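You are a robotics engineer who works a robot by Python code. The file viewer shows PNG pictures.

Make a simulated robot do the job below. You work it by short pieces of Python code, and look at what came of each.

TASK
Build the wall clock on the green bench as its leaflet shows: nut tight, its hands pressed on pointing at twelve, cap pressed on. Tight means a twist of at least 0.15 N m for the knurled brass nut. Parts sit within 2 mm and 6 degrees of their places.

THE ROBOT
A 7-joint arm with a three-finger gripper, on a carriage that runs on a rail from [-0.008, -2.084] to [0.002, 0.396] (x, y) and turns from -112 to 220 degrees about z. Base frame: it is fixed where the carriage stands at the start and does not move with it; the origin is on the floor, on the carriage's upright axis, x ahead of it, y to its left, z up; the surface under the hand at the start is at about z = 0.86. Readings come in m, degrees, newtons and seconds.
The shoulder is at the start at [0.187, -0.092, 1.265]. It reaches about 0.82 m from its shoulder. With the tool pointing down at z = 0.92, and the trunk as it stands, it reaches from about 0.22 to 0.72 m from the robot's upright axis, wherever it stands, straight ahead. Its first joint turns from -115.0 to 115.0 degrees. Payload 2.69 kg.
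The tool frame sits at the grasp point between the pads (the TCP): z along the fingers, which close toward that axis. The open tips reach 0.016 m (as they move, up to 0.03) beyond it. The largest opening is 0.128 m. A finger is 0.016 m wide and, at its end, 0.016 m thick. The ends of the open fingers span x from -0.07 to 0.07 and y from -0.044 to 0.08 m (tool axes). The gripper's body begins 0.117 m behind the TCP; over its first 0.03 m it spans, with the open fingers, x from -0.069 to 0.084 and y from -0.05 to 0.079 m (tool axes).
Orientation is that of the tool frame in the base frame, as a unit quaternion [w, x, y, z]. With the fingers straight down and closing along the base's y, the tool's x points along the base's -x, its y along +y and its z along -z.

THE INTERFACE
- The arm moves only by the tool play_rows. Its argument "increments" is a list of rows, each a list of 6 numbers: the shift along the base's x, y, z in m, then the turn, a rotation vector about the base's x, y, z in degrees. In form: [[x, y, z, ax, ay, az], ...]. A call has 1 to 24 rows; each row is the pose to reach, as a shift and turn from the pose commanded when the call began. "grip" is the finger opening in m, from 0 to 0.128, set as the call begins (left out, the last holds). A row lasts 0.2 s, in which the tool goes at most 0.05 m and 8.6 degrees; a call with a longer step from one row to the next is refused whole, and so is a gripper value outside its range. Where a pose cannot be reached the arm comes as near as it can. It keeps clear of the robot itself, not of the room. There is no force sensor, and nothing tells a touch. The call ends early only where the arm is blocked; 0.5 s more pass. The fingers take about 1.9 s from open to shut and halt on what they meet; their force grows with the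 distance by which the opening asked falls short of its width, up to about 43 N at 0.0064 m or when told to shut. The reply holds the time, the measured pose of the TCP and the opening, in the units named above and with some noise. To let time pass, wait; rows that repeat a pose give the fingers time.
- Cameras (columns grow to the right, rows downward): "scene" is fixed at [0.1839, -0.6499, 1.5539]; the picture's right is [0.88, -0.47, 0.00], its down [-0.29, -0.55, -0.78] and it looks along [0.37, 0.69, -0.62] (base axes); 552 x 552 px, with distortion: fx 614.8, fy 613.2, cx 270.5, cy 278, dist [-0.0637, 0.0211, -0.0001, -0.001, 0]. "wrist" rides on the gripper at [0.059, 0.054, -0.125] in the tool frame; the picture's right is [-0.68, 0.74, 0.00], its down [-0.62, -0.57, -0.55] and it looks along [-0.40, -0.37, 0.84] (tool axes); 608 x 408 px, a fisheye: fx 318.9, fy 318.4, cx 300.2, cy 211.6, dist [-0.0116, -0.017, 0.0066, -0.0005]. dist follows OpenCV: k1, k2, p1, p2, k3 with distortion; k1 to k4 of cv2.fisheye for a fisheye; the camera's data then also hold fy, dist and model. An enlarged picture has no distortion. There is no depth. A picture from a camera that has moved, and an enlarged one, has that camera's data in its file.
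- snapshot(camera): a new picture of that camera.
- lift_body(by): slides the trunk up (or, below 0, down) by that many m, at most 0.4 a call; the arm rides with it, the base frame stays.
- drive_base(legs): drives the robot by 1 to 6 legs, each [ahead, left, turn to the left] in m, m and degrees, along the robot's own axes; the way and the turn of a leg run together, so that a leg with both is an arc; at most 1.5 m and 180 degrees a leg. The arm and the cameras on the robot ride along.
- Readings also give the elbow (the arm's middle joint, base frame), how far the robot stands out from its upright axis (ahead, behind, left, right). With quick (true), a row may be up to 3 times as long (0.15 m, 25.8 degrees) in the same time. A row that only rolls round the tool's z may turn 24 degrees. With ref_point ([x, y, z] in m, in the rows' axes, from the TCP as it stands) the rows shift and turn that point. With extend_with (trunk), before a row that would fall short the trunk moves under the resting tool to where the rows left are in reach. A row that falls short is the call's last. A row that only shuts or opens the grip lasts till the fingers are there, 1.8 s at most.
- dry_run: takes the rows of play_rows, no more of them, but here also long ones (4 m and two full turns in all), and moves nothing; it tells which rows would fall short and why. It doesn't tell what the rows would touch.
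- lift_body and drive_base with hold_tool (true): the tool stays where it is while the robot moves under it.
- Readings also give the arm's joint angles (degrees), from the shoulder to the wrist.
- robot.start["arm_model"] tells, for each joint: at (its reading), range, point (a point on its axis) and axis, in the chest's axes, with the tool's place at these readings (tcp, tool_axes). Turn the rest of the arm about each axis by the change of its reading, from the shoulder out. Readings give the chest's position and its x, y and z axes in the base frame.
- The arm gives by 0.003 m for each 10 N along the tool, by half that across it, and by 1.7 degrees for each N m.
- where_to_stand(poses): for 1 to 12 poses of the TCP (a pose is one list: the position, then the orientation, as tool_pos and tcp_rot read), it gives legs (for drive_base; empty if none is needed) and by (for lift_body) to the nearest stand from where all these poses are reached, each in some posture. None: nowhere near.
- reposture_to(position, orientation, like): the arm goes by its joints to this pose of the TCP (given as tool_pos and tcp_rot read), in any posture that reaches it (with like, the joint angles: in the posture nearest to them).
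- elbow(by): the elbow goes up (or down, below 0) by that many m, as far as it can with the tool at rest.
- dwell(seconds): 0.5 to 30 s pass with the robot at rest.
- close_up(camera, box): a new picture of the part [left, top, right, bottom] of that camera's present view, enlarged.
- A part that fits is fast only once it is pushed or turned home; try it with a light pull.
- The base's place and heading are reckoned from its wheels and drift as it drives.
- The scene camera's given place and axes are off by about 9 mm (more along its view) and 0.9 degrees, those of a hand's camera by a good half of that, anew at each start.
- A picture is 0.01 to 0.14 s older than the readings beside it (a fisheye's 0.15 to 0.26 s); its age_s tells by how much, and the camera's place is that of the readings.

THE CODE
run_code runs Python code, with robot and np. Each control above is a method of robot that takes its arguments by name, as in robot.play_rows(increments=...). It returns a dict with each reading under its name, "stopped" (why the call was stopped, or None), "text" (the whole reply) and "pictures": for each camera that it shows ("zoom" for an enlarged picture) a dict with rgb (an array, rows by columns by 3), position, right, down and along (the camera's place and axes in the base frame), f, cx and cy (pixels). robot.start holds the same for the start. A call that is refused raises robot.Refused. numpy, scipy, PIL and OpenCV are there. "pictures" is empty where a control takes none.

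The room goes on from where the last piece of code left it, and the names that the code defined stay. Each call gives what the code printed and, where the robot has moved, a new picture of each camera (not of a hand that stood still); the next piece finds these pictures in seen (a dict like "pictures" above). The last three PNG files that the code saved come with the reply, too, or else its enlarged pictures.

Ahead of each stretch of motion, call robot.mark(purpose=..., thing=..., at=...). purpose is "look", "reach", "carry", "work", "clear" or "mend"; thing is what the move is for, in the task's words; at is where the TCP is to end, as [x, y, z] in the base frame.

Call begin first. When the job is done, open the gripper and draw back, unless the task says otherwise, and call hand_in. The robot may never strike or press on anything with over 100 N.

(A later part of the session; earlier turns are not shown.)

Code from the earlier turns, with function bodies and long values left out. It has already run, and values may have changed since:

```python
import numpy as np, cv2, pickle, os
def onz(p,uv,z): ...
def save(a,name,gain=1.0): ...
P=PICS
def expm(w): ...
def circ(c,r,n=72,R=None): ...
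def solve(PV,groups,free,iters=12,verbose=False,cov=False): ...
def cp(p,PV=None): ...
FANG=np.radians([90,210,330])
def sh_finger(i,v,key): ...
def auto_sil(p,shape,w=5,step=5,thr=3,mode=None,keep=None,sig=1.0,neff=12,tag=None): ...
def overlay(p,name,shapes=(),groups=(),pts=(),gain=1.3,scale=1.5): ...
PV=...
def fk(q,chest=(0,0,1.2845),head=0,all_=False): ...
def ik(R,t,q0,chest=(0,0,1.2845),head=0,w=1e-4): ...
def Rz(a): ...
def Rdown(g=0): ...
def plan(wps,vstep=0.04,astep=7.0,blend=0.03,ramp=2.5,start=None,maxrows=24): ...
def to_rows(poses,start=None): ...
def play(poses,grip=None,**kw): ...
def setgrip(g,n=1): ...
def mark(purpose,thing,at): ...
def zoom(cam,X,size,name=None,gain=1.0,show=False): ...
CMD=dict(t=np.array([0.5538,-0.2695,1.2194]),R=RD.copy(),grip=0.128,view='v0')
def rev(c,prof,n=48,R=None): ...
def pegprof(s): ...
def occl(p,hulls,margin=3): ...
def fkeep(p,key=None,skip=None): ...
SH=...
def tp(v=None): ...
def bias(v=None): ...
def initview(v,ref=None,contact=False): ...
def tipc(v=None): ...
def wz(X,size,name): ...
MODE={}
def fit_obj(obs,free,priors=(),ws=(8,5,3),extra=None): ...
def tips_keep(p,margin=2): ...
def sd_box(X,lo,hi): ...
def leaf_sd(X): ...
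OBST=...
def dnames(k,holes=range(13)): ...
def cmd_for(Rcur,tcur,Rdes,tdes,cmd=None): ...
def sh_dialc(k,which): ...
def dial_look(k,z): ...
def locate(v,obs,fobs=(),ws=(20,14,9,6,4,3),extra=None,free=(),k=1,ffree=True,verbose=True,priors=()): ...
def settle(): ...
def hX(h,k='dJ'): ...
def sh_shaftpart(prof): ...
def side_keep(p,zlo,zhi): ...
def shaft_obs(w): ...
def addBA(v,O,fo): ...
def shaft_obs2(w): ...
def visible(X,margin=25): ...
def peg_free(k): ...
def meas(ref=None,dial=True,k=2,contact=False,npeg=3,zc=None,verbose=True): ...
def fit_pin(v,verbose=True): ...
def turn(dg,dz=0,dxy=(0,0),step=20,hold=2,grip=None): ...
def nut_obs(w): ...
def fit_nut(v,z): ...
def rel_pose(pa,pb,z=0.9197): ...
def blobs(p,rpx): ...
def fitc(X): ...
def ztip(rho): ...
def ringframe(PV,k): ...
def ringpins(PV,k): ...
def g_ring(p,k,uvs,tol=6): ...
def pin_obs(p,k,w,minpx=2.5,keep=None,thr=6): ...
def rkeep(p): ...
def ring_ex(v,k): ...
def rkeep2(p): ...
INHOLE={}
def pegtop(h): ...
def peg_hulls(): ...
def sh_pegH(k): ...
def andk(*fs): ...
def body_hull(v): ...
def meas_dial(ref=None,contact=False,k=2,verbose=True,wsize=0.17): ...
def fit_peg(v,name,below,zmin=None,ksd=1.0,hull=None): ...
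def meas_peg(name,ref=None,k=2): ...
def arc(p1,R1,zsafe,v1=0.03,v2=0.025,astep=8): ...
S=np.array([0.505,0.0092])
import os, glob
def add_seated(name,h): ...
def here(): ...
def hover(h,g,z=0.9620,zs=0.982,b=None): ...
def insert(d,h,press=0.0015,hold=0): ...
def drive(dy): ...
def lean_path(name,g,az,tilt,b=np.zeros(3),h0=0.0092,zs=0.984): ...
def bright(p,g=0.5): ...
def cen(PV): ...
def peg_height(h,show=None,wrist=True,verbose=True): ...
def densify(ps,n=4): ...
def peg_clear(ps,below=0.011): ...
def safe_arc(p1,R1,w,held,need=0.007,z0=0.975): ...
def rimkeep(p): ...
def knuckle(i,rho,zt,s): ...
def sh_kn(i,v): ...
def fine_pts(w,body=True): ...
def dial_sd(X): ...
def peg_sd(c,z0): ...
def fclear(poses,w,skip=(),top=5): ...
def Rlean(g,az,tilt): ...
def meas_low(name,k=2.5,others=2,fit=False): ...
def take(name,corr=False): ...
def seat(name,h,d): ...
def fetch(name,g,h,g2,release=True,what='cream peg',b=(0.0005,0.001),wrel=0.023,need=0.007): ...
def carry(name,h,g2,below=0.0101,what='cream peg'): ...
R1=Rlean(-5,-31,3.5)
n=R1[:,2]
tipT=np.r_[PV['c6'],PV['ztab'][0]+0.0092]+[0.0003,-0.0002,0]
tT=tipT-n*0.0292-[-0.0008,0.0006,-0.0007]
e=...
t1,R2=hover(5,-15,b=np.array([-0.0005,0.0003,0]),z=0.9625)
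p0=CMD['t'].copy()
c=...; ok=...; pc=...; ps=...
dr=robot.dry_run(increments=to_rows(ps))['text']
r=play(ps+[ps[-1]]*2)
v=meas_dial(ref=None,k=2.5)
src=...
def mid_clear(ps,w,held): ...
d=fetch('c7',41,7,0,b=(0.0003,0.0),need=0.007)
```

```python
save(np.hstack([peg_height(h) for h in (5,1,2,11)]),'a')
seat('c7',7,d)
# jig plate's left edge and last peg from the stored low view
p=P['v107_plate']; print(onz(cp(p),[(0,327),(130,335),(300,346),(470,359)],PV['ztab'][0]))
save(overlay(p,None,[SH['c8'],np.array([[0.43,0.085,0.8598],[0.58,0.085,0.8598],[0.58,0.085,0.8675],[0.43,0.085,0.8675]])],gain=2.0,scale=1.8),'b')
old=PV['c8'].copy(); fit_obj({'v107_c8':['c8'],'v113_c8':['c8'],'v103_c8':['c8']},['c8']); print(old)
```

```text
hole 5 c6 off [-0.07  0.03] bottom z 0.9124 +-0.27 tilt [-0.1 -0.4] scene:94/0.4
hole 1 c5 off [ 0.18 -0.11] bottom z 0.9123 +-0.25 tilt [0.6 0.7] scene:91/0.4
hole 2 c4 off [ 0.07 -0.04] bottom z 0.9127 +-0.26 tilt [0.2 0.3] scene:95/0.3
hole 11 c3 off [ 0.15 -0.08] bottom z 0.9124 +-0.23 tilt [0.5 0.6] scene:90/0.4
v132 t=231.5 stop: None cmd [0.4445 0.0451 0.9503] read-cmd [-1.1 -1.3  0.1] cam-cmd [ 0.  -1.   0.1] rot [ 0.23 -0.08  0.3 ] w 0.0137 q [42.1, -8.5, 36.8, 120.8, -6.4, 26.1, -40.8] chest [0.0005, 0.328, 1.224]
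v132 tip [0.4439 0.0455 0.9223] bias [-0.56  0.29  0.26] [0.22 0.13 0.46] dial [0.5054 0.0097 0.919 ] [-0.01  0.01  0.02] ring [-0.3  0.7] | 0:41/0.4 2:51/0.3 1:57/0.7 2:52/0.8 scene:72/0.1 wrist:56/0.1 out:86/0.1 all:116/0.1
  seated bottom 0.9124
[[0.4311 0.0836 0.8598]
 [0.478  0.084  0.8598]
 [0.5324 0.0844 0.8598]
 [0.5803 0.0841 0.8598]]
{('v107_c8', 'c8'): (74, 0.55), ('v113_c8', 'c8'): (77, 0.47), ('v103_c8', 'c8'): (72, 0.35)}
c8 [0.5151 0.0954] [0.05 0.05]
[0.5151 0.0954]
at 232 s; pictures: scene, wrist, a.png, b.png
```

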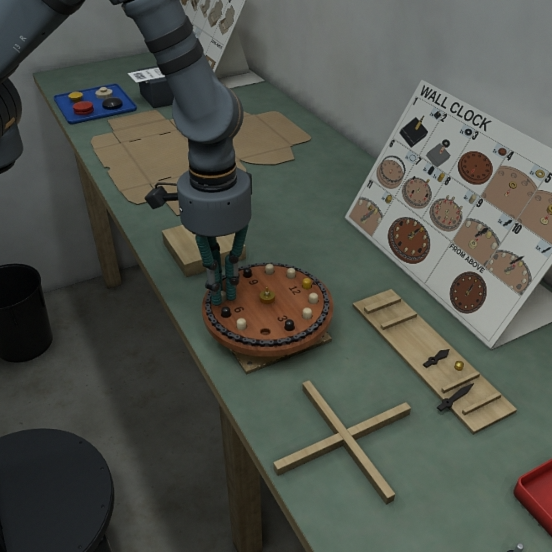

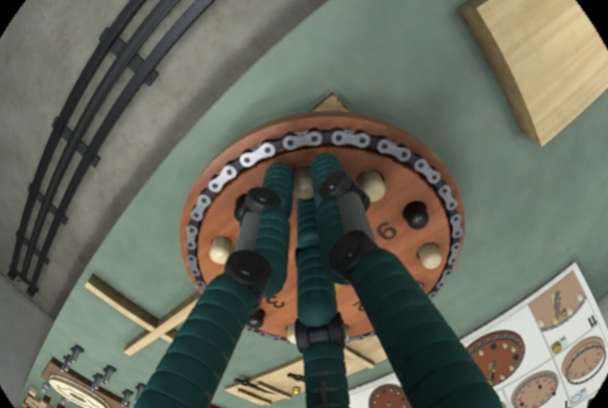

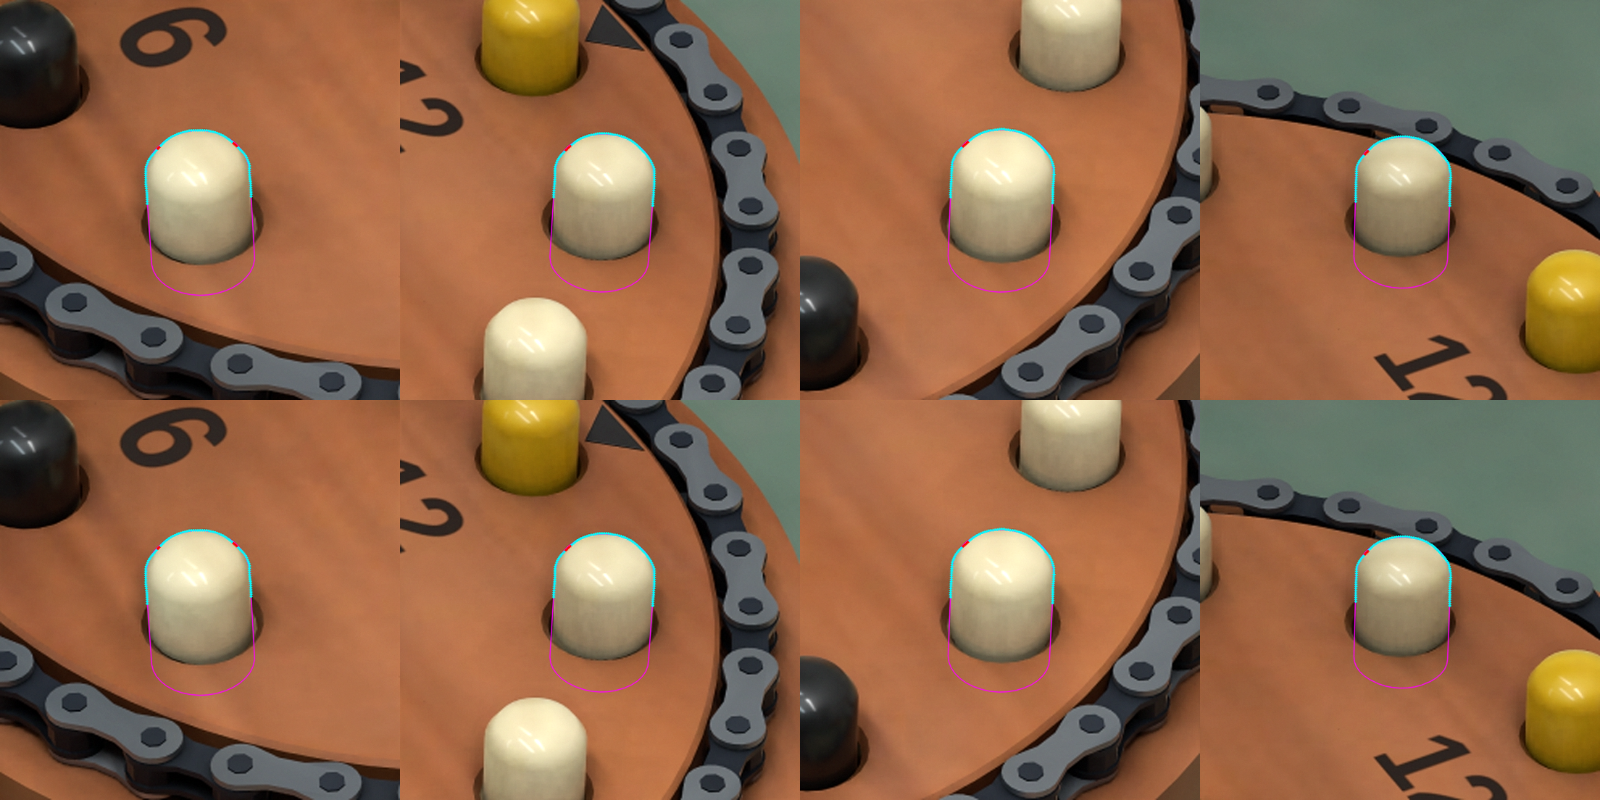

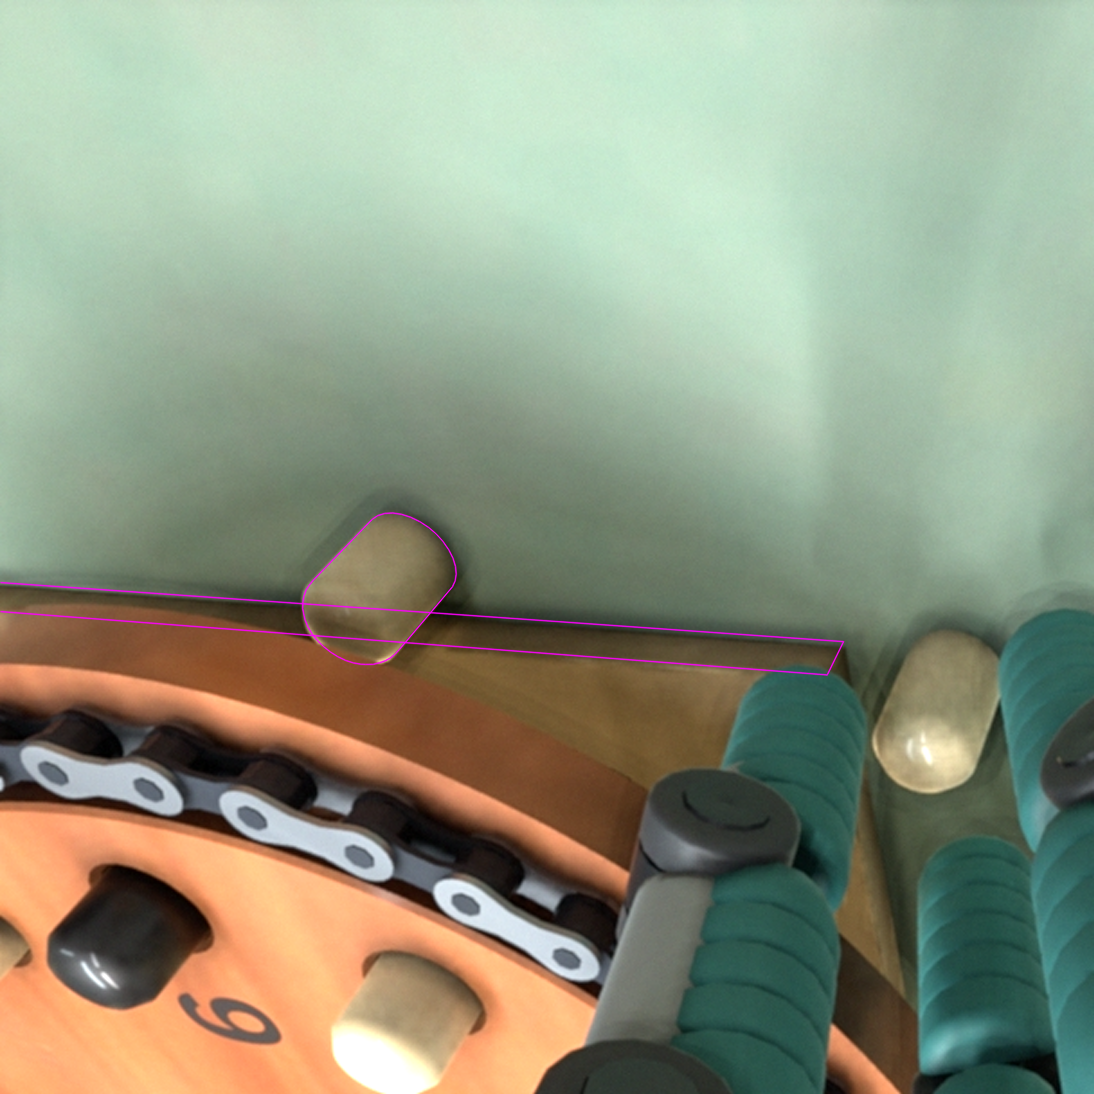

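```python
OBST['plate']=lambda X:sd_box(X,[0.43,-0.066,0.85],[0.5805,0.0843,0.8675])
W=0.128; rho=W/2+0.008; ftip=np.array([0,rho,0.016])
print(ztip(rho))
def push_pose(al,th,gap,s,hz,travel=0.0,mv=None):
    u=Rz(al)@[1,0,0]; f=Rz(al)@[0,-1,0]; R=Rlean(al,al-90,th)
    tip=np.r_[PV['c8'],PV['ztab'][0]+hz]-(0.015+gap)*u+s*f+travel*(Rz(al if mv is None else mv)@[1,0,0])
    return tip-R@ftip,R,tip
q=CMD['last']['joint angles']; chest=CMD['last']['chest position']
for al in (5,10):
  for th in (58,62,66,70):
    L=[push_pose(al,th,0.005,0.005,0.0078,tr)[:2] for tr in np.arange(0,0.092,0.005)]
    qq,e=ik(L[0][1],L[0][0],q,chest=chest); q2,e2=ik(L[-1][1],L[-1][0],qq,chest=chest)
    print(al,th,push_pose(al,th,0.005,0.005,0.0078)[2],fclear(L,W,skip=('c8',),top=7),qq.round(0),round(e,4),q2.round(0))
```

```text
0.016319740050805727
5 58 [0.4956 0.0886 0.8676] [('p9', -1.3, 2), ('table', 2.1, 0), ('plate', 3.1, 0), ('dial', 7.1, 1), ('puck', 10.6, 0), ('p10', 10.8, 9), ('p8', 18.2, 0)] [ 55. -72.  65. 107. -93.  70.  62.] 0.0 [ 43. -56.  70.  88. -91.  75.  45.]
5 62 [0.4956 0.0886 0.8676] [('p9', -0.8, 2), ('table', 1.9, 0), ('plate', 3.2, 0), ('dial', 9.5, 1), ('puck', 11.0, 0), ('p10', 11.3, 9), ('p8', 18.2, 0)] [ 52. -71.  68. 107. -94.  75.  63.] 0.0 [ 41. -55.  73.  87. -94.  79.  46.]
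5 66 [0.4956 0.0886 0.8676] [('p9', -0.4, 2), ('table', 1.6, 0), ('plate', 3.3, 0), ('puck', 11.5, 0), ('p10', 11.7, 9), ('dial', 11.9, 1), ('riser', 16.0, 16)] [ 48. -69.  71. 106. -95.  79.  64.] 0.0 [ 38. -54.  75.  86. -96.  84.  46.]
5 70 [0.4956 0.0886 0.8676] [('p9', 0.0, 2), ('table', 1.3, 0), ('plate', 3.4, 0), ('puck', 11.9, 0), ('p10', 12.1, 9), ('riser', 13.3, 13), ('dial', 14.3, 1)] [ 45. -67.  74. 105. -96.  83.  65.] 0.0 [ 35. -52.  78.  85. -99.  88.  46.]
10 58 [0.4963 0.087  0.8676] [('p9', -2.1, 2), ('plate', 1.4, 0), ('table', 2.1, 0), ('dial', 6.8, 0), ('puck', 8.8, 0), ('p10', 12.8, 8), ('p8', 17.4, 0)] [ 60. -78.  65. 108. -97.  70.  63.] 0.0 [ 48. -63.  69.  90. -94.  73.  47.]
10 62 [0.4963 0.087  0.8676] [('p9', -1.7, 2), ('plate', 1.5, 0), ('table', 1.9, 0), ('dial', 8.9, 0), ('puck', 9.3, 0), ('p10', 13.2, 8), ('riser', 15.2, 18)] [ 57. -77.  68. 108. -98.  74.  65.] 0.0 [ 45. -62.  72.  90. -96.  77.  48.]
10 66 [0.4963 0.087  0.8676] [('p9', -1.2, 2), ('plate', 1.5, 0), ('table', 1.6, 0), ('puck', 9.8, 0), ('dial', 11.3, 0), ('riser', 11.6, 18), ('p10', 13.7, 8)] [ 53. -76.  71. 108. -99.  78.  66.] 0.0 [ 43. -61.  74.  89. -99.  82.  49.]
10 70 [0.4963 0.087  0.8676] [('p9', -0.8, 2), ('table', 1.3, 0), ('plate', 1.5, 0), ('riser', 8.8, 15), ('puck', 10.2, 0), ('dial', 13.7, 0), ('p10', 14.1, 8)] [  50.  -74.   74.  107. -100.   83.   67.] 0.0 [  40.  -59.   77.   88. -101.   87.   50.]
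at 232 s; pictures: none, as the robot has not moved
```

```python
src='''
def seat_sd(c):
    g=peg_sd(c,0.9123); return lambda X:np.maximum(g(X),0.912-X[:,2])
def add_seated(name,h):
    INHOLE[h]=name; OBST['p%d'%h]=seat_sd(hX(h)[:2].copy())
def tclear(ps,w0,w1,skip=(),top=6,lead=(0.2,-0.25),i0=0):
    out={}; D=densify(ps)
    for i,(t,R) in enumerate(D):
        if i<i0: continue
        for ld in lead:
            tt=max(0,(i+1)*0.05+ld); w=w0+np.sign(w1-w0)*min(abs(w1-w0),0.067*tt); X=fine_pts(w)@R.T+t
            for k,f in OBST.items():
                if k in skip: continue
                d=f(X).min()
                if k not in out or d<out[k][0]: out[k]=(d,i/4)
    return [(k,round(float(d)*1000,1),i) for k,(d,i) in sorted(out.items(),key=lambda a:a[1][0])[:top]]
'''
open('lib8.py','a').write(src); exec(src)
for h,nm in list(INHOLE.items()): add_seated(nm,h)
AL,TH=5,64
t0,Rp,tip0=push_pose(AL,TH,0.006,0.005,0.0078); n=Rp[:,2]
tm=t0-n*0.008+[0,0,0.001]
p0=CMD['t'].copy()
ps=plan([(p0+[0,0.004,0.035],None,0.025),(t0-n*0.05+[0,0,0.012],Rp,0.04),(tm,Rp,0.02)],blend=[0.015,0.025],astep=8,ramp=2)
print(len(ps),tclear(ps,0.023,0.128,i0=3,top=8)); print(robot.dry_run(increments=to_rows(ps))['text'])
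print([np.round(p[0],3).tolist() for p in ps])
q=CMD['last']['joint angles']
for t,R in ps[::3]+[ps[-1]]:
    q,e=ik(R,t,q,chest=chest); print(q.round(0),fk(q,chest,all_=True)[2][3:].round(3).tolist())
```

```text
14 [('dial', 3.7, 11.25), ('p7', 3.8, 0.75), ('table', 6.2, 13.75), ('c8', 6.8, 13.75), ('p8', 11.1, 0.75), ('plate', 11.6, 13.75), ('p6', 11.8, 0.75), ('riser', 14.8, 12.0)]
every row is in reach
[[0.444, 0.046, 0.956], [0.445, 0.048, 0.974], [0.449, 0.055, 0.983], [0.454, 0.062, 0.983], [0.459, 0.07, 0.982], [0.465, 0.078, 0.98], [0.47, 0.086, 0.979], [0.476, 0.094, 0.977], [0.481, 0.101, 0.976], [0.486, 0.105, 0.973], [0.49, 0.106, 0.968], [0.494, 0.093, 0.955], [0.495, 0.082, 0.947], [0.495, 0.079, 0.944]]
[ 42.  -8.  36. 121.  -7.  27. -40.] [[0.341, 0.114, 1.436], [0.392, 0.08, 1.382], [0.444, 0.046, 1.236], [0.444, 0.046, 1.166]]
[ 33.  -8.  28. 130. -41.  22.   2.] [[0.343, 0.172, 1.46], [0.398, 0.146, 1.404], [0.451, 0.121, 1.257], [0.451, 0.107, 1.188]]
[ 43. -48.  38. 131. -84.  43.  60.] [[0.379, 0.238, 1.43], [0.428, 0.243, 1.364], [0.46, 0.245, 1.209], [0.463, 0.205, 1.151]]
[ 35. -55.  56. 124. -93.  68.  71.] [[0.431, 0.327, 1.357], [0.465, 0.339, 1.283], [0.467, 0.34, 1.124], [0.471, 0.281, 1.086]]
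[ 35. -54.  67. 116. -99.  75.  73.] [[0.452, 0.326, 1.304], [0.482, 0.336, 1.228], [0.473, 0.333, 1.07], [0.479, 0.27, 1.039]]
[ 36. -54.  68. 116. -99.  75.  73.] [[0.453, 0.323, 1.301], [0.482, 0.332, 1.225], [0.473, 0.329, 1.067], [0.479, 0.267, 1.036]]
at 232 s; pictures: scene, wrist
```

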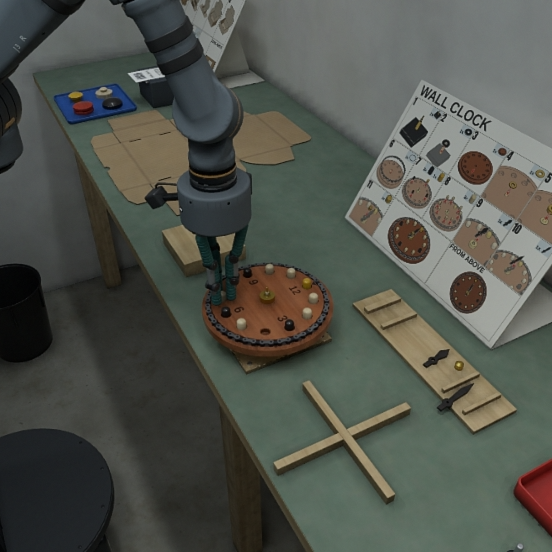

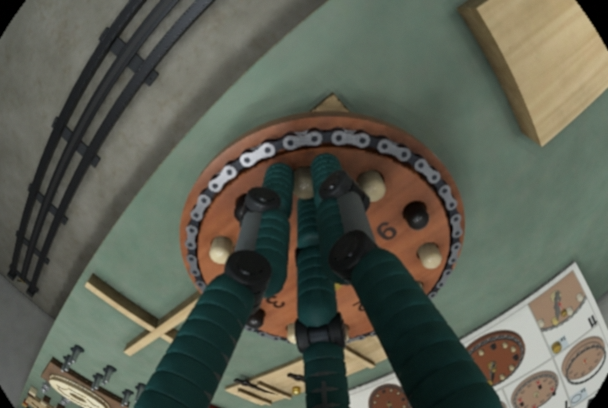

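```python
for back,up in ((0.055,0.006),(0.06,0.004),(0.065,0.004),(0.05,0.0)):
    ps=plan([(p0+[0,0.004,0.035],None,0.025),(t0-n*back+[0,0,up],Rp,0.04),(tm,Rp,0.018)],blend=[0.015,0.018],astep=8,ramp=2)
    print(back,up,len(ps),tclear(ps,0.023,0.128,i0=6,top=7))
```

```text
0.055 0.006 14 [('table', 6.2, 13.75), ('c8', 6.8, 13.75), ('dial', 7.5, 11.25), ('plate', 11.6, 13.75), ('p7', 12.6, 1.5), ('riser', 13.0, 12.0), ('p8', 15.5, 1.5)]
0.06 0.004 14 [('table', 6.2, 13.75), ('c8', 6.8, 13.75), ('dial', 8.7, 11.5), ('plate', 11.6, 13.75), ('riser', 12.4, 12.0), ('p7', 12.8, 1.5), ('p8', 15.7, 1.5)]
0.065 0.004 15 [('table', 6.2, 14.75), ('c8', 6.8, 14.75), ('dial', 8.7, 12.25), ('plate', 11.6, 14.75), ('p7', 12.1, 1.5), ('riser', 12.4, 12.75), ('p8', 15.1, 1.5)]
0.05 0.0 14 [('dial', 4.7, 6.0), ('table', 6.2, 13.75), ('c8', 6.8, 13.75), ('riser', 11.2, 11.75), ('plate', 11.6, 13.75), ('p7', 12.2, 1.5), ('p8', 15.1, 1.5)]
at 232 s; pictures: none, as the robot has not moved
```

```python
ps=plan([(p0+[0,0.004,0.035],None,0.025),(t0-n*0.06+[0,0,0.004],Rp,0.04),(tm,Rp,0.018)],blend=[0.015,0.018],astep=7.5,ramp=2)
dr=robot.dry_run(increments=to_rows(ps))['text']; print(len(ps),dr); assert dr.startswith('every')
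mark('clear','peg in its hole',np.r_[p0[:2],0.975]); setgrip(0.023)
mark('reach','cream peg under the dial',t0)
play(ps+[ps[-1]]*2,0.128)
v=CMD['view']; initview(v,None); PV['f_'+v]=np.array([0.0722,0.016,0.02])
def f1tip(v=None):
    v=v or CMD['view']; R,t=tp(v); f=PV['f_'+v]; return t+R@[0,f[0],f[1]]
pf=wz(f1tip()+[0.008,0,0],0.07,'wf'); pd=wz([0.505,0.07,0.9],0.2,'d'); sf=zoom('scene',CMD['t']+[0,-0.02,0.02],0.22,v+'_sf')
shs=[sh_finger(i,v,'f_'+v) for i in range(3)]+[SH['c8'],SH['dJall']]
save(np.hstack([overlay(pf,None,shs,gain=1.8,scale=1),overlay(pd,None,shs,gain=1.4,scale=1),overlay(sf,None,shs,gain=1.5,scale=608/552)[:608,:608]]),'a')
```

```text
15 every row is in reach
v133 t=232.1 stop: None cmd [0.4445 0.0451 0.9503] read-cmd [-0.7 -0.7 -1.1] cam-cmd [-0.5 -0.4  0. ] rot [ 0.32 -0.12  0.29] w 0.0233 q [42.1, -8.5, 36.9, 120.9, -6.3, 25.9, -40.8] chest [0.0007, 0.3279, 1.2239]
v134 t=235.6 stop: None cmd [0.4955 0.0786 0.9438] read-cmd [ 0.2 -0.9  0.1] cam-cmd [-0.   1.4  0.5] rot [0.09 0.1  0.21] w 0.128 q [21.5, -33.8, 67.3, 122.6, -108.3, 74.3, 80.1] chest [0.0008, 0.3278, 1.2239]
at 236 s; pictures: scene, wrist, a.png
```

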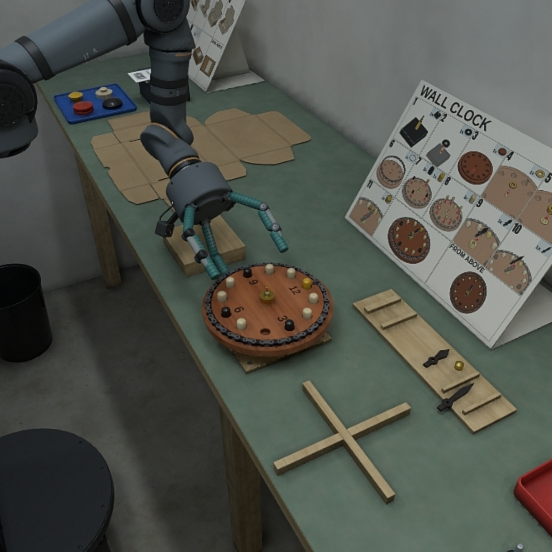

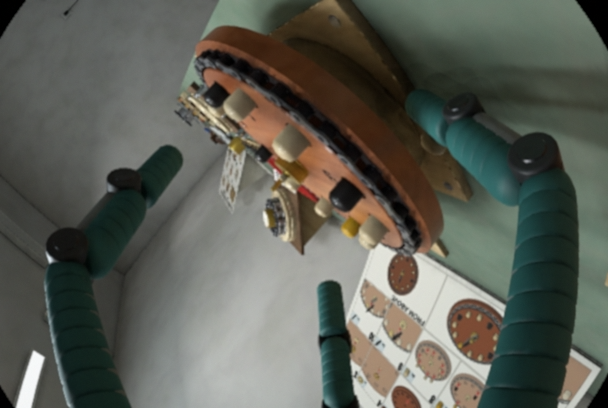

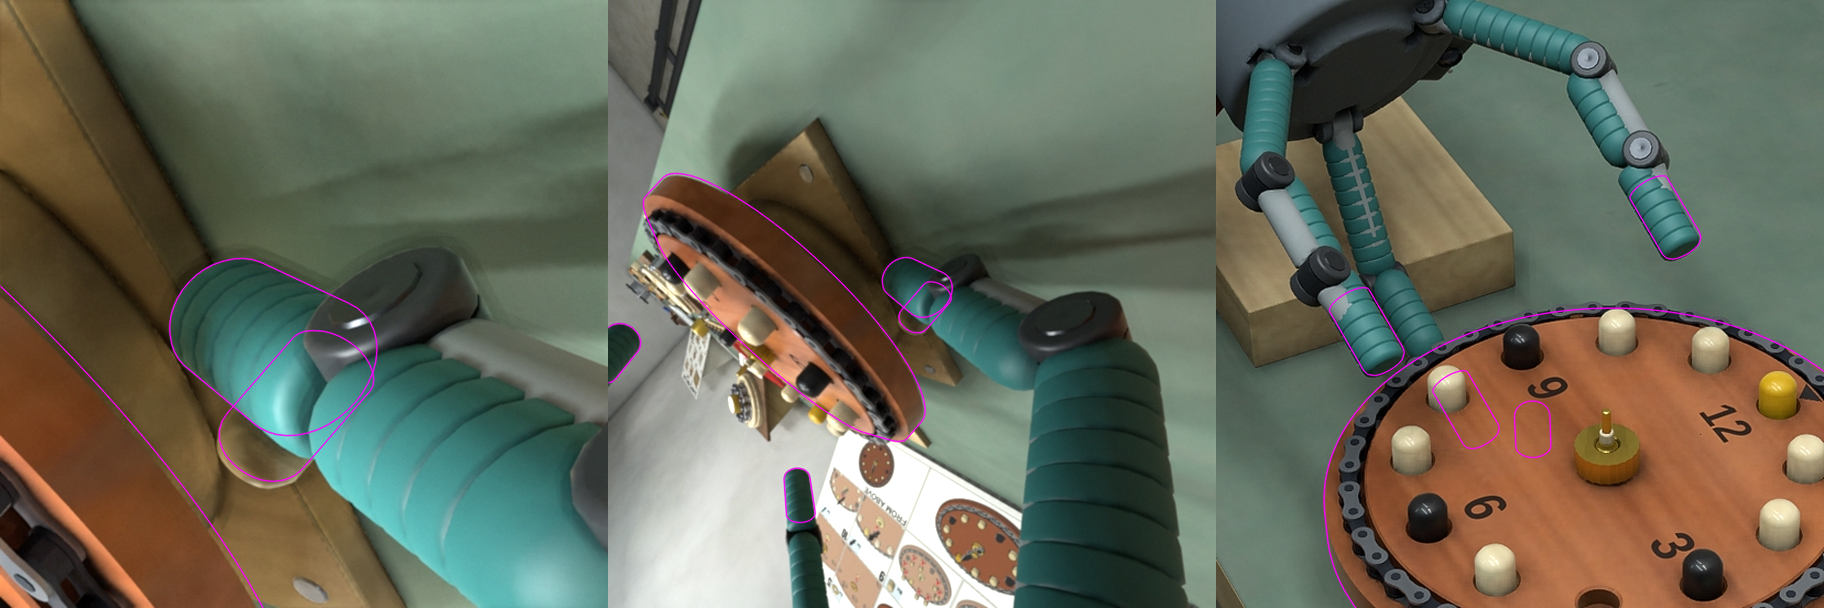

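```python
src='''
def meas_side(peg=True,k=2):
    v=CMD['view']; initview(v,None); PV['f_'+v]=np.array([0.0722,0.016,0.012])
    R,t=tp(v); tips=[t+R@[0.0722*np.cos(a),0.0722*np.sin(a),0.008] for a in FANG]
    pf=wz(tips[0]+[0.008,0,0.003],0.07,'wf'); pd=wz([0.505,0.06,0.91],0.2,'d'); w2=wz(tips[1],0.06,'w2'); w3=wz(tips[2],0.06,'w3')
    s2=zoom('scene',tips[1],0.07,v+'_s2'); s3=zoom('scene',tips[2],0.07,v+'_s3')
    kd=andk(fkeep(pd),occl(pd,peg_hulls()+[rev(np.r_[S,0.92],[(0.1015,-0.006),(0.1015,0.001)],60)],3))
    def ex(w):
        G=[auto_sil(pd,SH['dJall'],w=min(w,8),step=8,thr=2,mode=(-0.8,0.6,0.3),keep=kd,sig=1.0,neff=16,tag=('w','all'))]
        for p,i in ((pf,0),(w2,1),(w3,2),(s2,1),(s3,2)):
            G.append(auto_sil(p,sh_finger(i,v,'f_'+v),w=w,step=5,thr=2,keep=fkeep(p,None,i),sig=1.0,neff=8,tag=(p['cam'],'%s%d'%(p['cam'][0],i))))
        if peg: G.append(auto_sil(pf,SH['c8'],w=min(w,8),step=3,thr=2,mode=MODE['c8'],keep=tips_keep(pf,4),sig=1.0,neff=6,tag=('w','c8')))
        return G
    G=locate(v,{},[],extra=ex,k=k,verbose=False,ws=(14,10,6,4,3))
    b=bias(v); print(v,'F1 tip',f1tip(v),'bias',(b[0]*1000).round(2),b[1].round(2),PV['f_'+v],'|',' '.join('%s:%d/%.1f'%(g['tag'][-1],len(g['pts']),np.median(abs(g['f'](PV)))) for g in G))
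    save(np.hstack([overlay(pf,None,[SH['c8']],G,gain=1.8,scale=1),overlay(pd,None,[SH['dJall']],G,gain=1.4,scale=1),overlay(s3,None,[],G,gain=1.5,scale=608/552)[:608,:608]]),'o1')
    return v
def f1tip(v=None):
    v=v or CMD['view']; R,t=tp(v); f=PV['f_'+v]; return t+R@[0,f[0],f[1]]
'''
open('lib8.py','a').write(src); exec(src)
v=meas_side(); print('want',tip0,'planned here',tm+Rp@ftip)
```

```text
v134 F1 tip [0.4932 0.0957 0.8711] bias [-0.42 -0.38 -0.9 ] [0.24 0.26 0.06] [0.0722 0.016  0.0221] | all:48/0.2 w0:36/0.4 w1:98/0.2 w2:61/0.2 s1:92/0.1 s2:94/0.6 c8:27/0.2
want [0.4946 0.0885 0.8676] planned here [0.494  0.0957 0.8721]
at 236 s; pictures: o1.png
```

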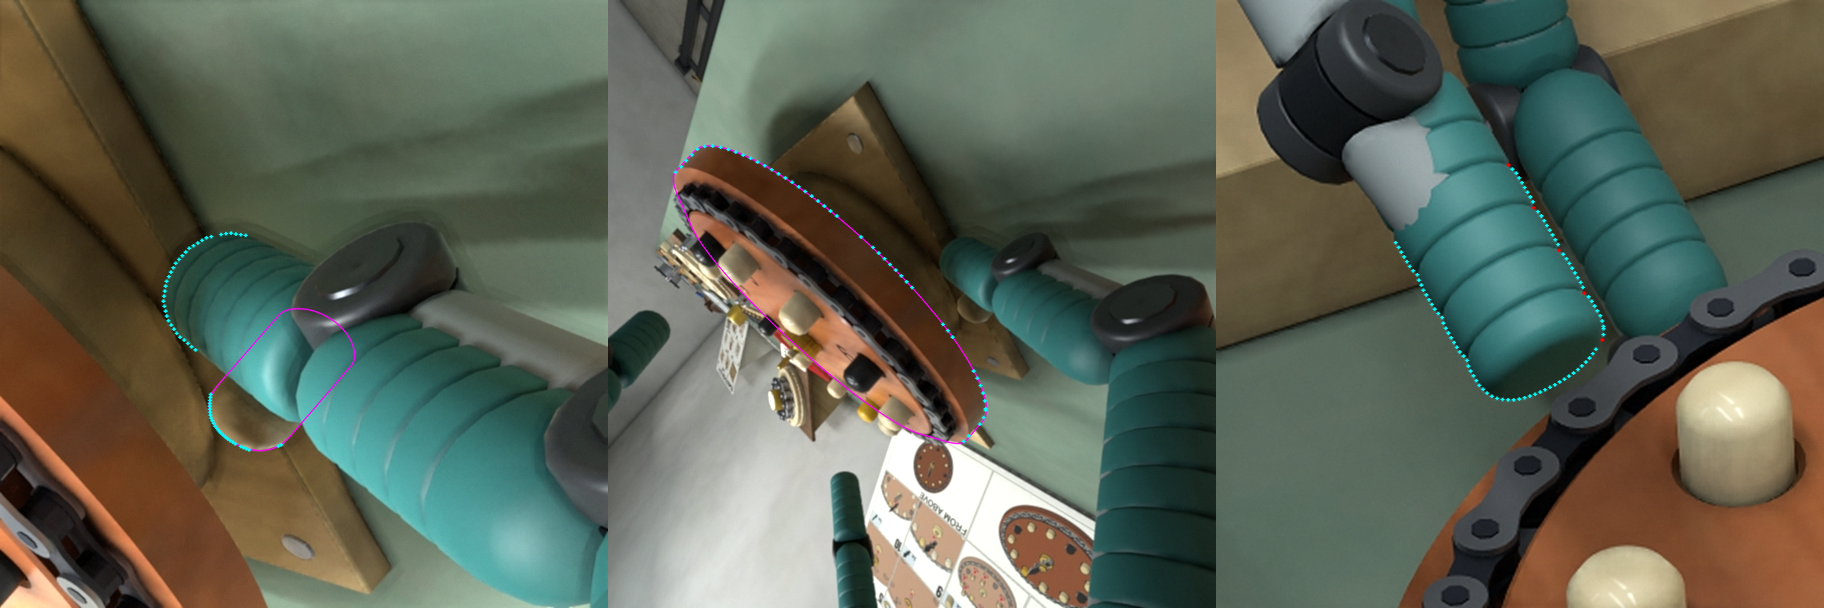

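```python
u=Rz(AL)@[1,0,0]
dlt=tip0+[0,0,-0.0002]-f1tip(); base=CMD['t']+dlt
mark('work','push cream peg out from under the dial',base+0.09*u)
play([(CMD['t']+0.5*dlt,Rp),(base+0.0015*u,Rp),(base+0.006*u,Rp),(base+0.010*u,Rp),(base+0.010*u,Rp),(base+0.010*u,Rp)])
c8_0=PV['c8'].copy()
v=meas_side(peg=False)
f=Rz(AL)@[0,-1,0]; ft=f1tip(); adv=(ft[:2]-c8_0)@u[:2]+0.015; print('advance',adv,'s',(ft[:2]-c8_0)@f[:2])
PV['c8']=c8_0+adv*u[:2]
tilted=rev([0,0,0],pegprof(PV['pegS']),32); piv=0.0064*u; Rt=expm(np.cross([0,0,1],u)*np.radians(18)); tilted=(tilted-piv)@Rt.T+piv+np.r_[c8_0,PV['ztab'][0]]
pz=wz(np.r_[PV['c8'],0.876],0.05,'pz')
save(np.hstack([overlay(bright(pz,0.6),None,[SH['c8']],gain=1.2,scale=1.2),overlay(bright(pz,0.6),None,[tilted],gain=1.2,scale=1.2)]),'a')
```

```text
v135 t=237.0 stop: None cmd [0.5068 0.0723 0.9401] read-cmd [-1.5 -0.2 -0.8] cam-cmd [-0.6  0.3  0.1] rot [0.17 0.08 0.26] w 0.128 q [21.7, -32.6, 68.0, 119.6, -108.7, 74.7, 77.4] chest [0.0007, 0.3279, 1.2239]
v135 F1 tip [0.5045 0.0901 0.8678] bias [-0.67  0.37 -0.45] [ 0.15  0.11 -0.02] [0.0721 0.0159 0.0193] | all:50/0.3 w0:37/0.5 w1:98/0.3 w2:61/0.3 s1:93/0.4 s2:93/0.6
advance 0.004008892643537019 s 0.00431959986660743
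at 237 s; pictures: scene, wrist, o1.png, a.png
```

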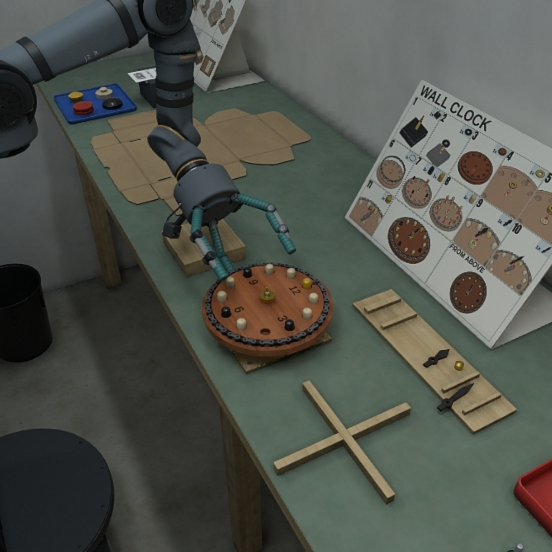

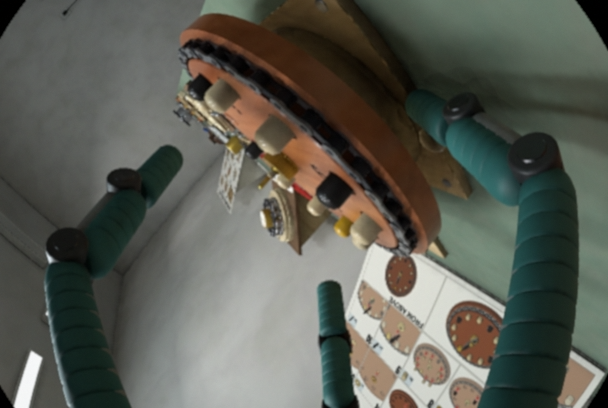

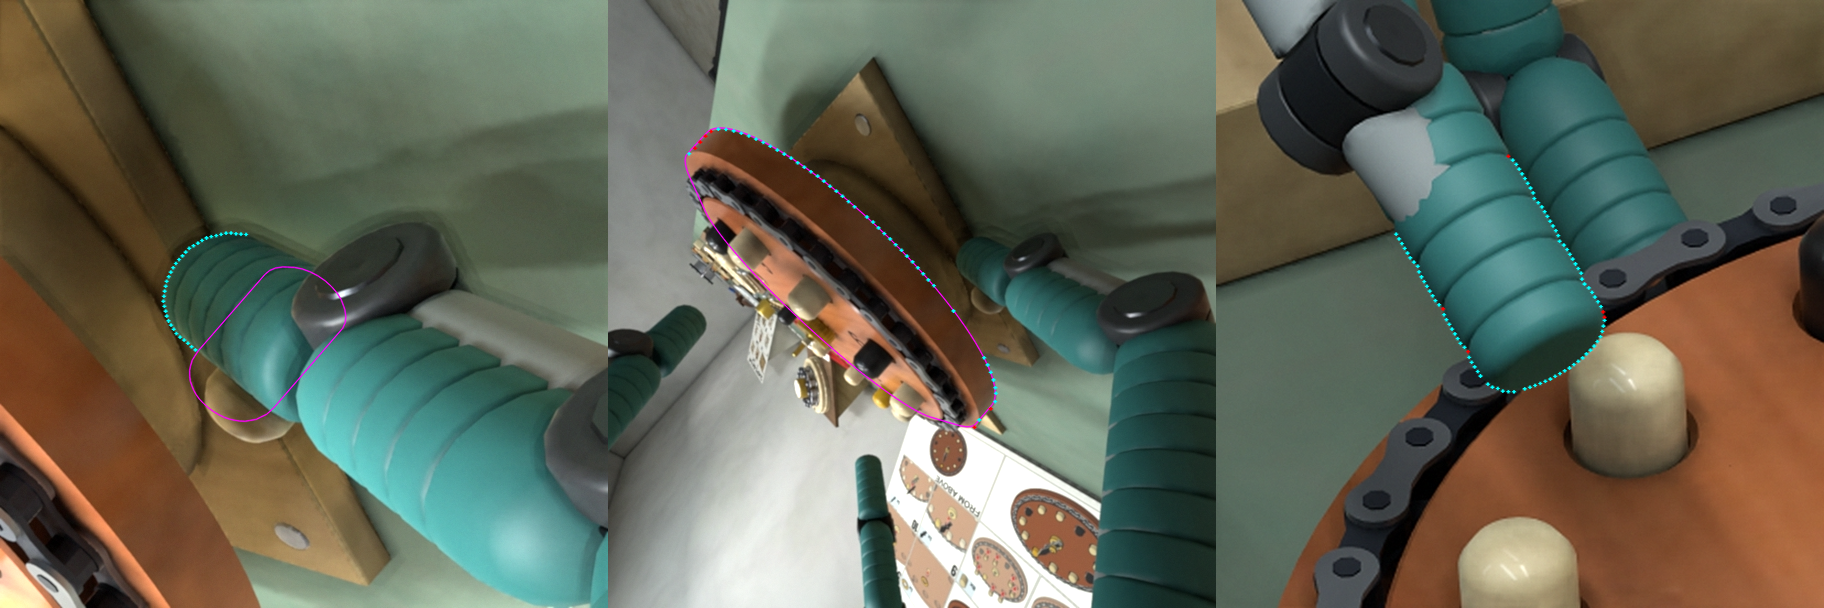

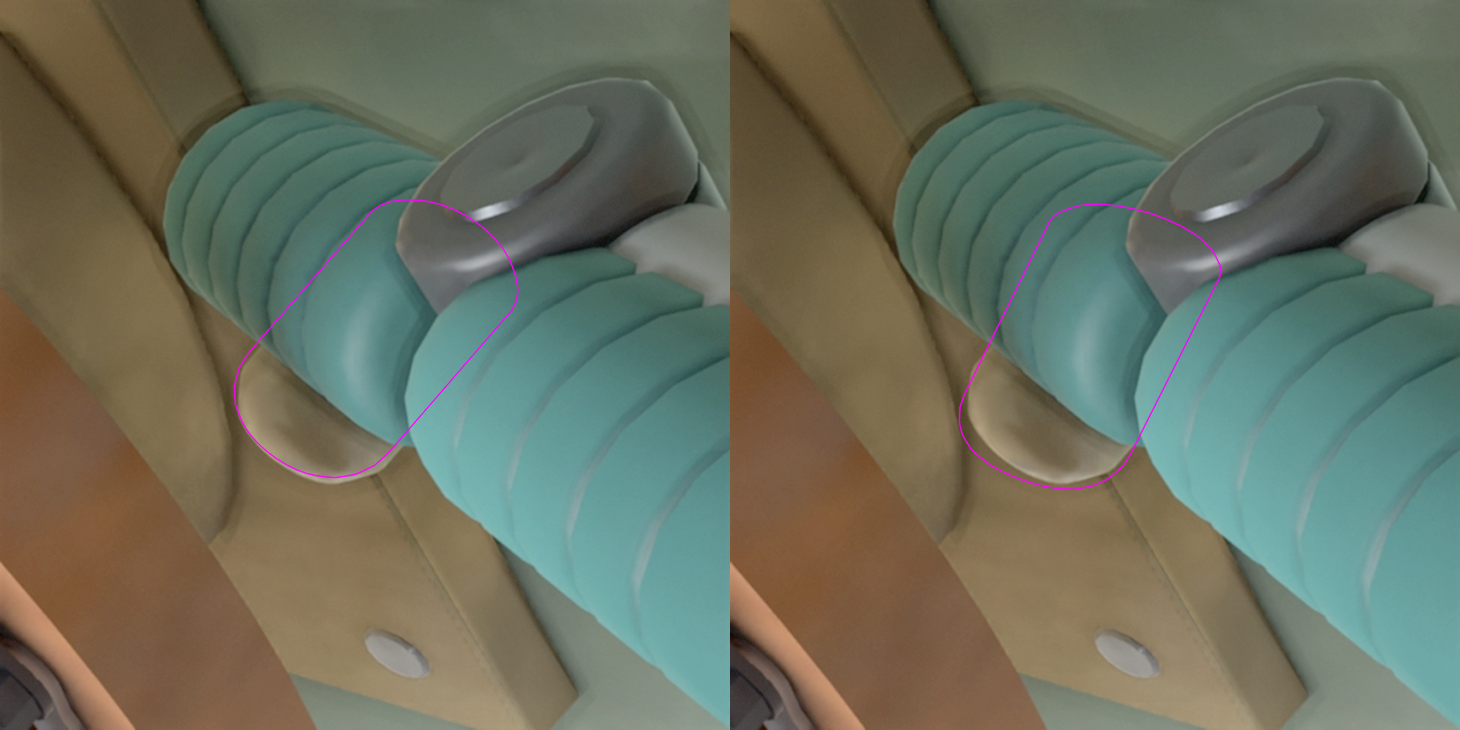

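```python
mv=Rz(4)@[1,0,0]
ps=plan([(CMD['t']+0.081*mv,None)],vstep=0.009,ramp=2)
print(len(ps),fclear(ps,0.128,skip=('c8',),top=4),robot.dry_run(increments=to_rows(ps))['text'])
play(ps+[ps[-1]]*2)
PV['c8']=PV['c8']+0.0817*u[:2]
v=meas_side(peg=False)
pz=wz(np.r_[PV['c8'],0.876],0.06,'pz'); sz=zoom('scene',np.r_[PV['c8'],0.876],0.08,v+'_sz')
save(np.hstack([overlay(bright(pz,0.7),None,[SH['c8']],gain=1.2,scale=1),overlay(sz,None,[SH['c8']],gain=1.5,scale=608/552)[:608,:608]]),'a')
```

```text
11 [('table', 2.5, 0), ('plate', 4.4, 0), ('dial', 10.1, 0), ('puck', 11.6, 0)] every row is in reach
v136 t=239.7 stop: None cmd [0.5876 0.0779 0.9401] read-cmd [-0.3  0.9 -0.2] cam-cmd [ 0.8  2.7 -0.2] rot [0.18 0.08 0.26] w 0.128 q [16.9, -24.5, 70.6, 99.3, -104.0, 76.5, 57.0] chest [0.0007, 0.3278, 1.2239]
v136 F1 tip [0.5862 0.0964 0.8674] bias [ 0.26  0.99 -0.87] [0.17 0.18 0.01] [0.0722 0.0159 0.0199] | all:57/0.2 w0:34/0.3 w1:97/0.3 w2:61/0.3 s1:94/0.2 s2:80/0.4
at 240 s; pictures: scene, wrist, o1.png, a.png
```

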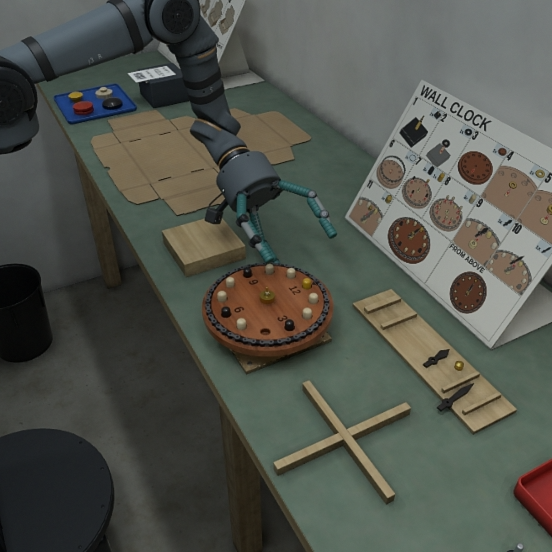

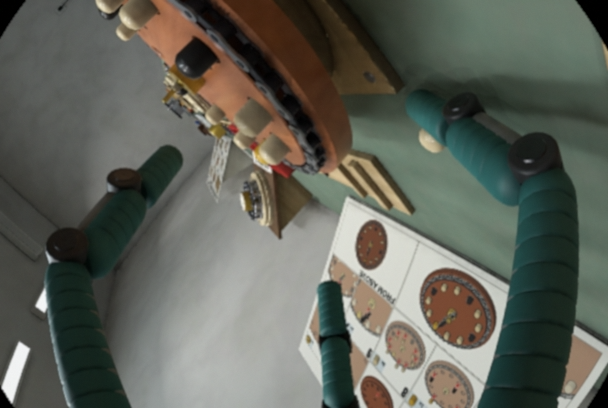

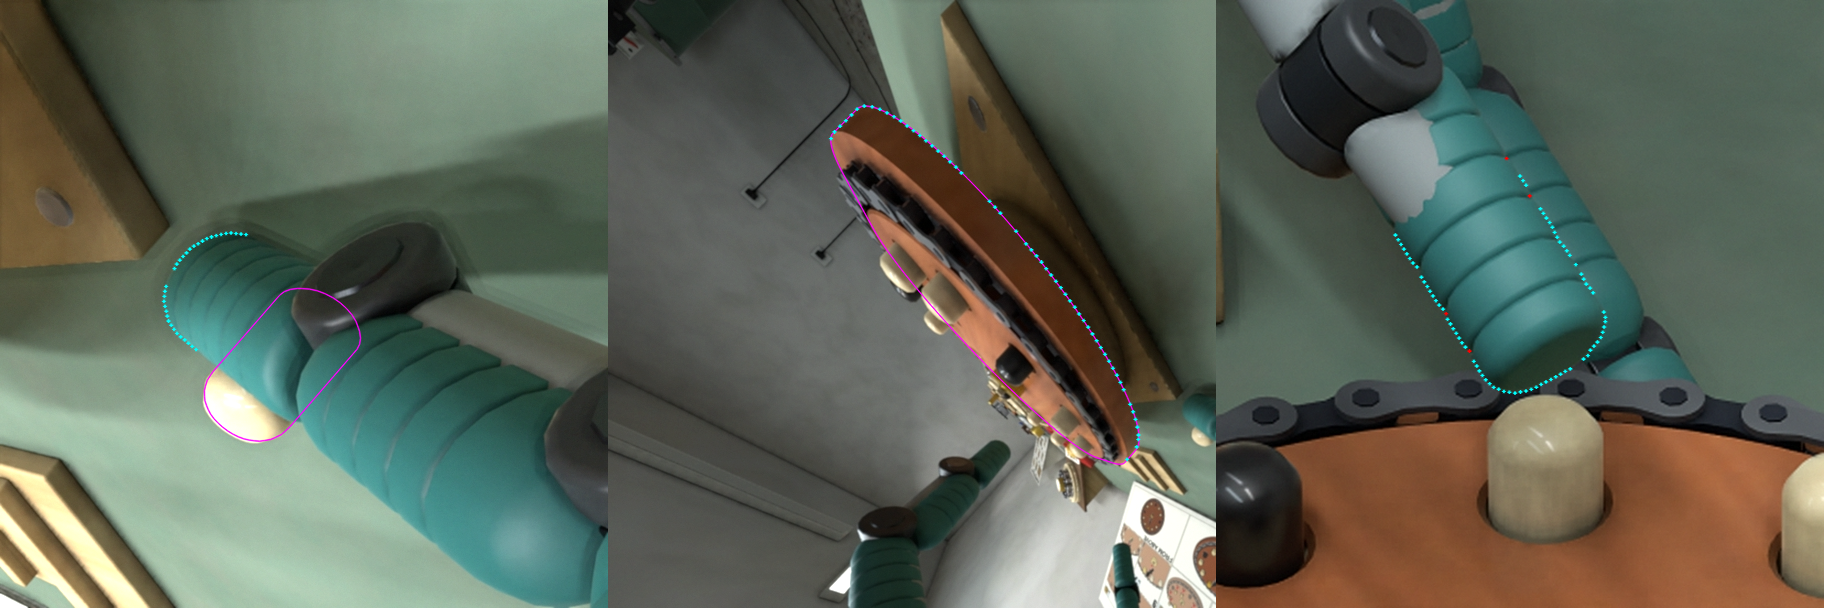

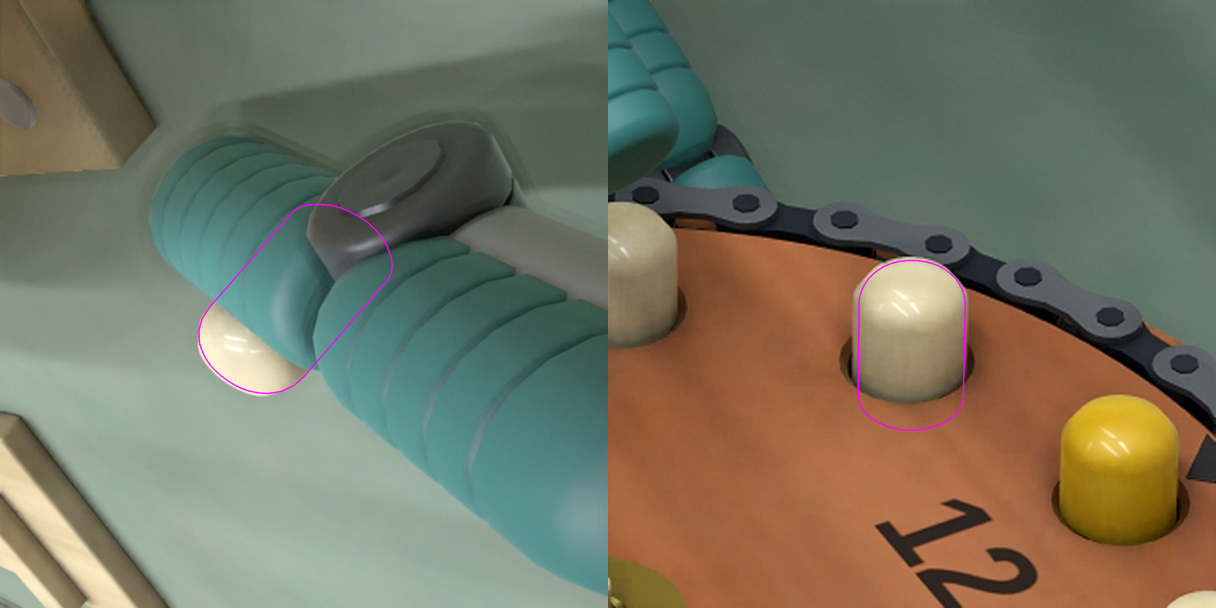

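```python
ft=f1tip(); c0=PV['c8'].copy()
def contact(PV): return np.array([((PV['c8']-ft[:2])@u[:2]-0.0153)/0.0005])
for w_ in (8,5,3):
    G=[auto_sil(pz,SH['c8'],w=w_,step=3,thr=2,mode=MODE['c8'],keep=tips_keep(pz,5),sig=1.0,neff=8,tag=('w','c8')),dict(f=contact,deps=['c8'])]
    solve(PV,G,['c8'],5)
rel=PV['c8']-PV['dJ'][:2]; azp=np.degrees(np.arctan2(rel[1],rel[0])); print(c0,PV['c8'],np.linalg.norm(rel),azp,np.median(abs(G[0]['f'](PV))))
OBST['c8']=peg_sd(PV['c8'].copy(),PV['ztab'][0])
R1=Rdown(azp-90); tT=np.r_[PV['c8']-[0.0004,0.0004],0.8990]; p0=CMD['t'].copy(); n=Rp[:,2]
for a_,b_ in ((0.02,0.975),(0.025,0.98)):
    ps=plan([(p0-0.007*u-n*a_+[0,0,0.015],None,0.02),(np.r_[tT[:2]+[0.002,0.002],b_],R1,0.04),(tT,R1,0.025)],blend=[0.012,0.03],astep=7.5,ramp=2)
    print(len(ps),tclear(ps,0.128,0.022,i0=4,top=7))
print(robot.dry_run(increments=to_rows(ps))['text']); print([np.round(p[0],3).tolist() for p in ps])
```

```text
[0.6005 0.1028] [0.601  0.1023] 0.13302377659374673 44.07602583066915 0.3686908979516943
17 [('dial', 1.3, 1.75), ('c8', 2.5, 1.0), ('table', 9.2, 1.0), ('plate', 12.7, 1.0), ('p10', 17.5, 6.0), ('riser', 19.2, 1.0), ('p11', 29.2, 5.25)]
18 [('c8', 2.2, 1.0), ('dial', 2.3, 1.75), ('table', 8.6, 1.0), ('plate', 12.4, 1.0), ('riser', 18.9, 1.0), ('p10', 21.5, 6.0), ('p11', 30.7, 1.0)]
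every row is in reach
[[0.586, 0.081, 0.944], [0.583, 0.09, 0.954], [0.582, 0.099, 0.966], [0.583, 0.099, 0.967], [0.584, 0.1, 0.969], [0.586, 0.101, 0.97], [0.588, 0.101, 0.971], [0.59, 0.102, 0.973], [0.592, 0.102, 0.974], [0.594, 0.102, 0.974], [0.596, 0.103, 0.974], [0.597, 0.103, 0.974], [0.598, 0.103, 0.972], [0.6, 0.103, 0.97], [0.602, 0.103, 0.947], [0.601, 0.102, 0.923], [0.601, 0.102, 0.905], [0.601, 0.102, 0.899]]
at 240 s; pictures: scene, wrist
```

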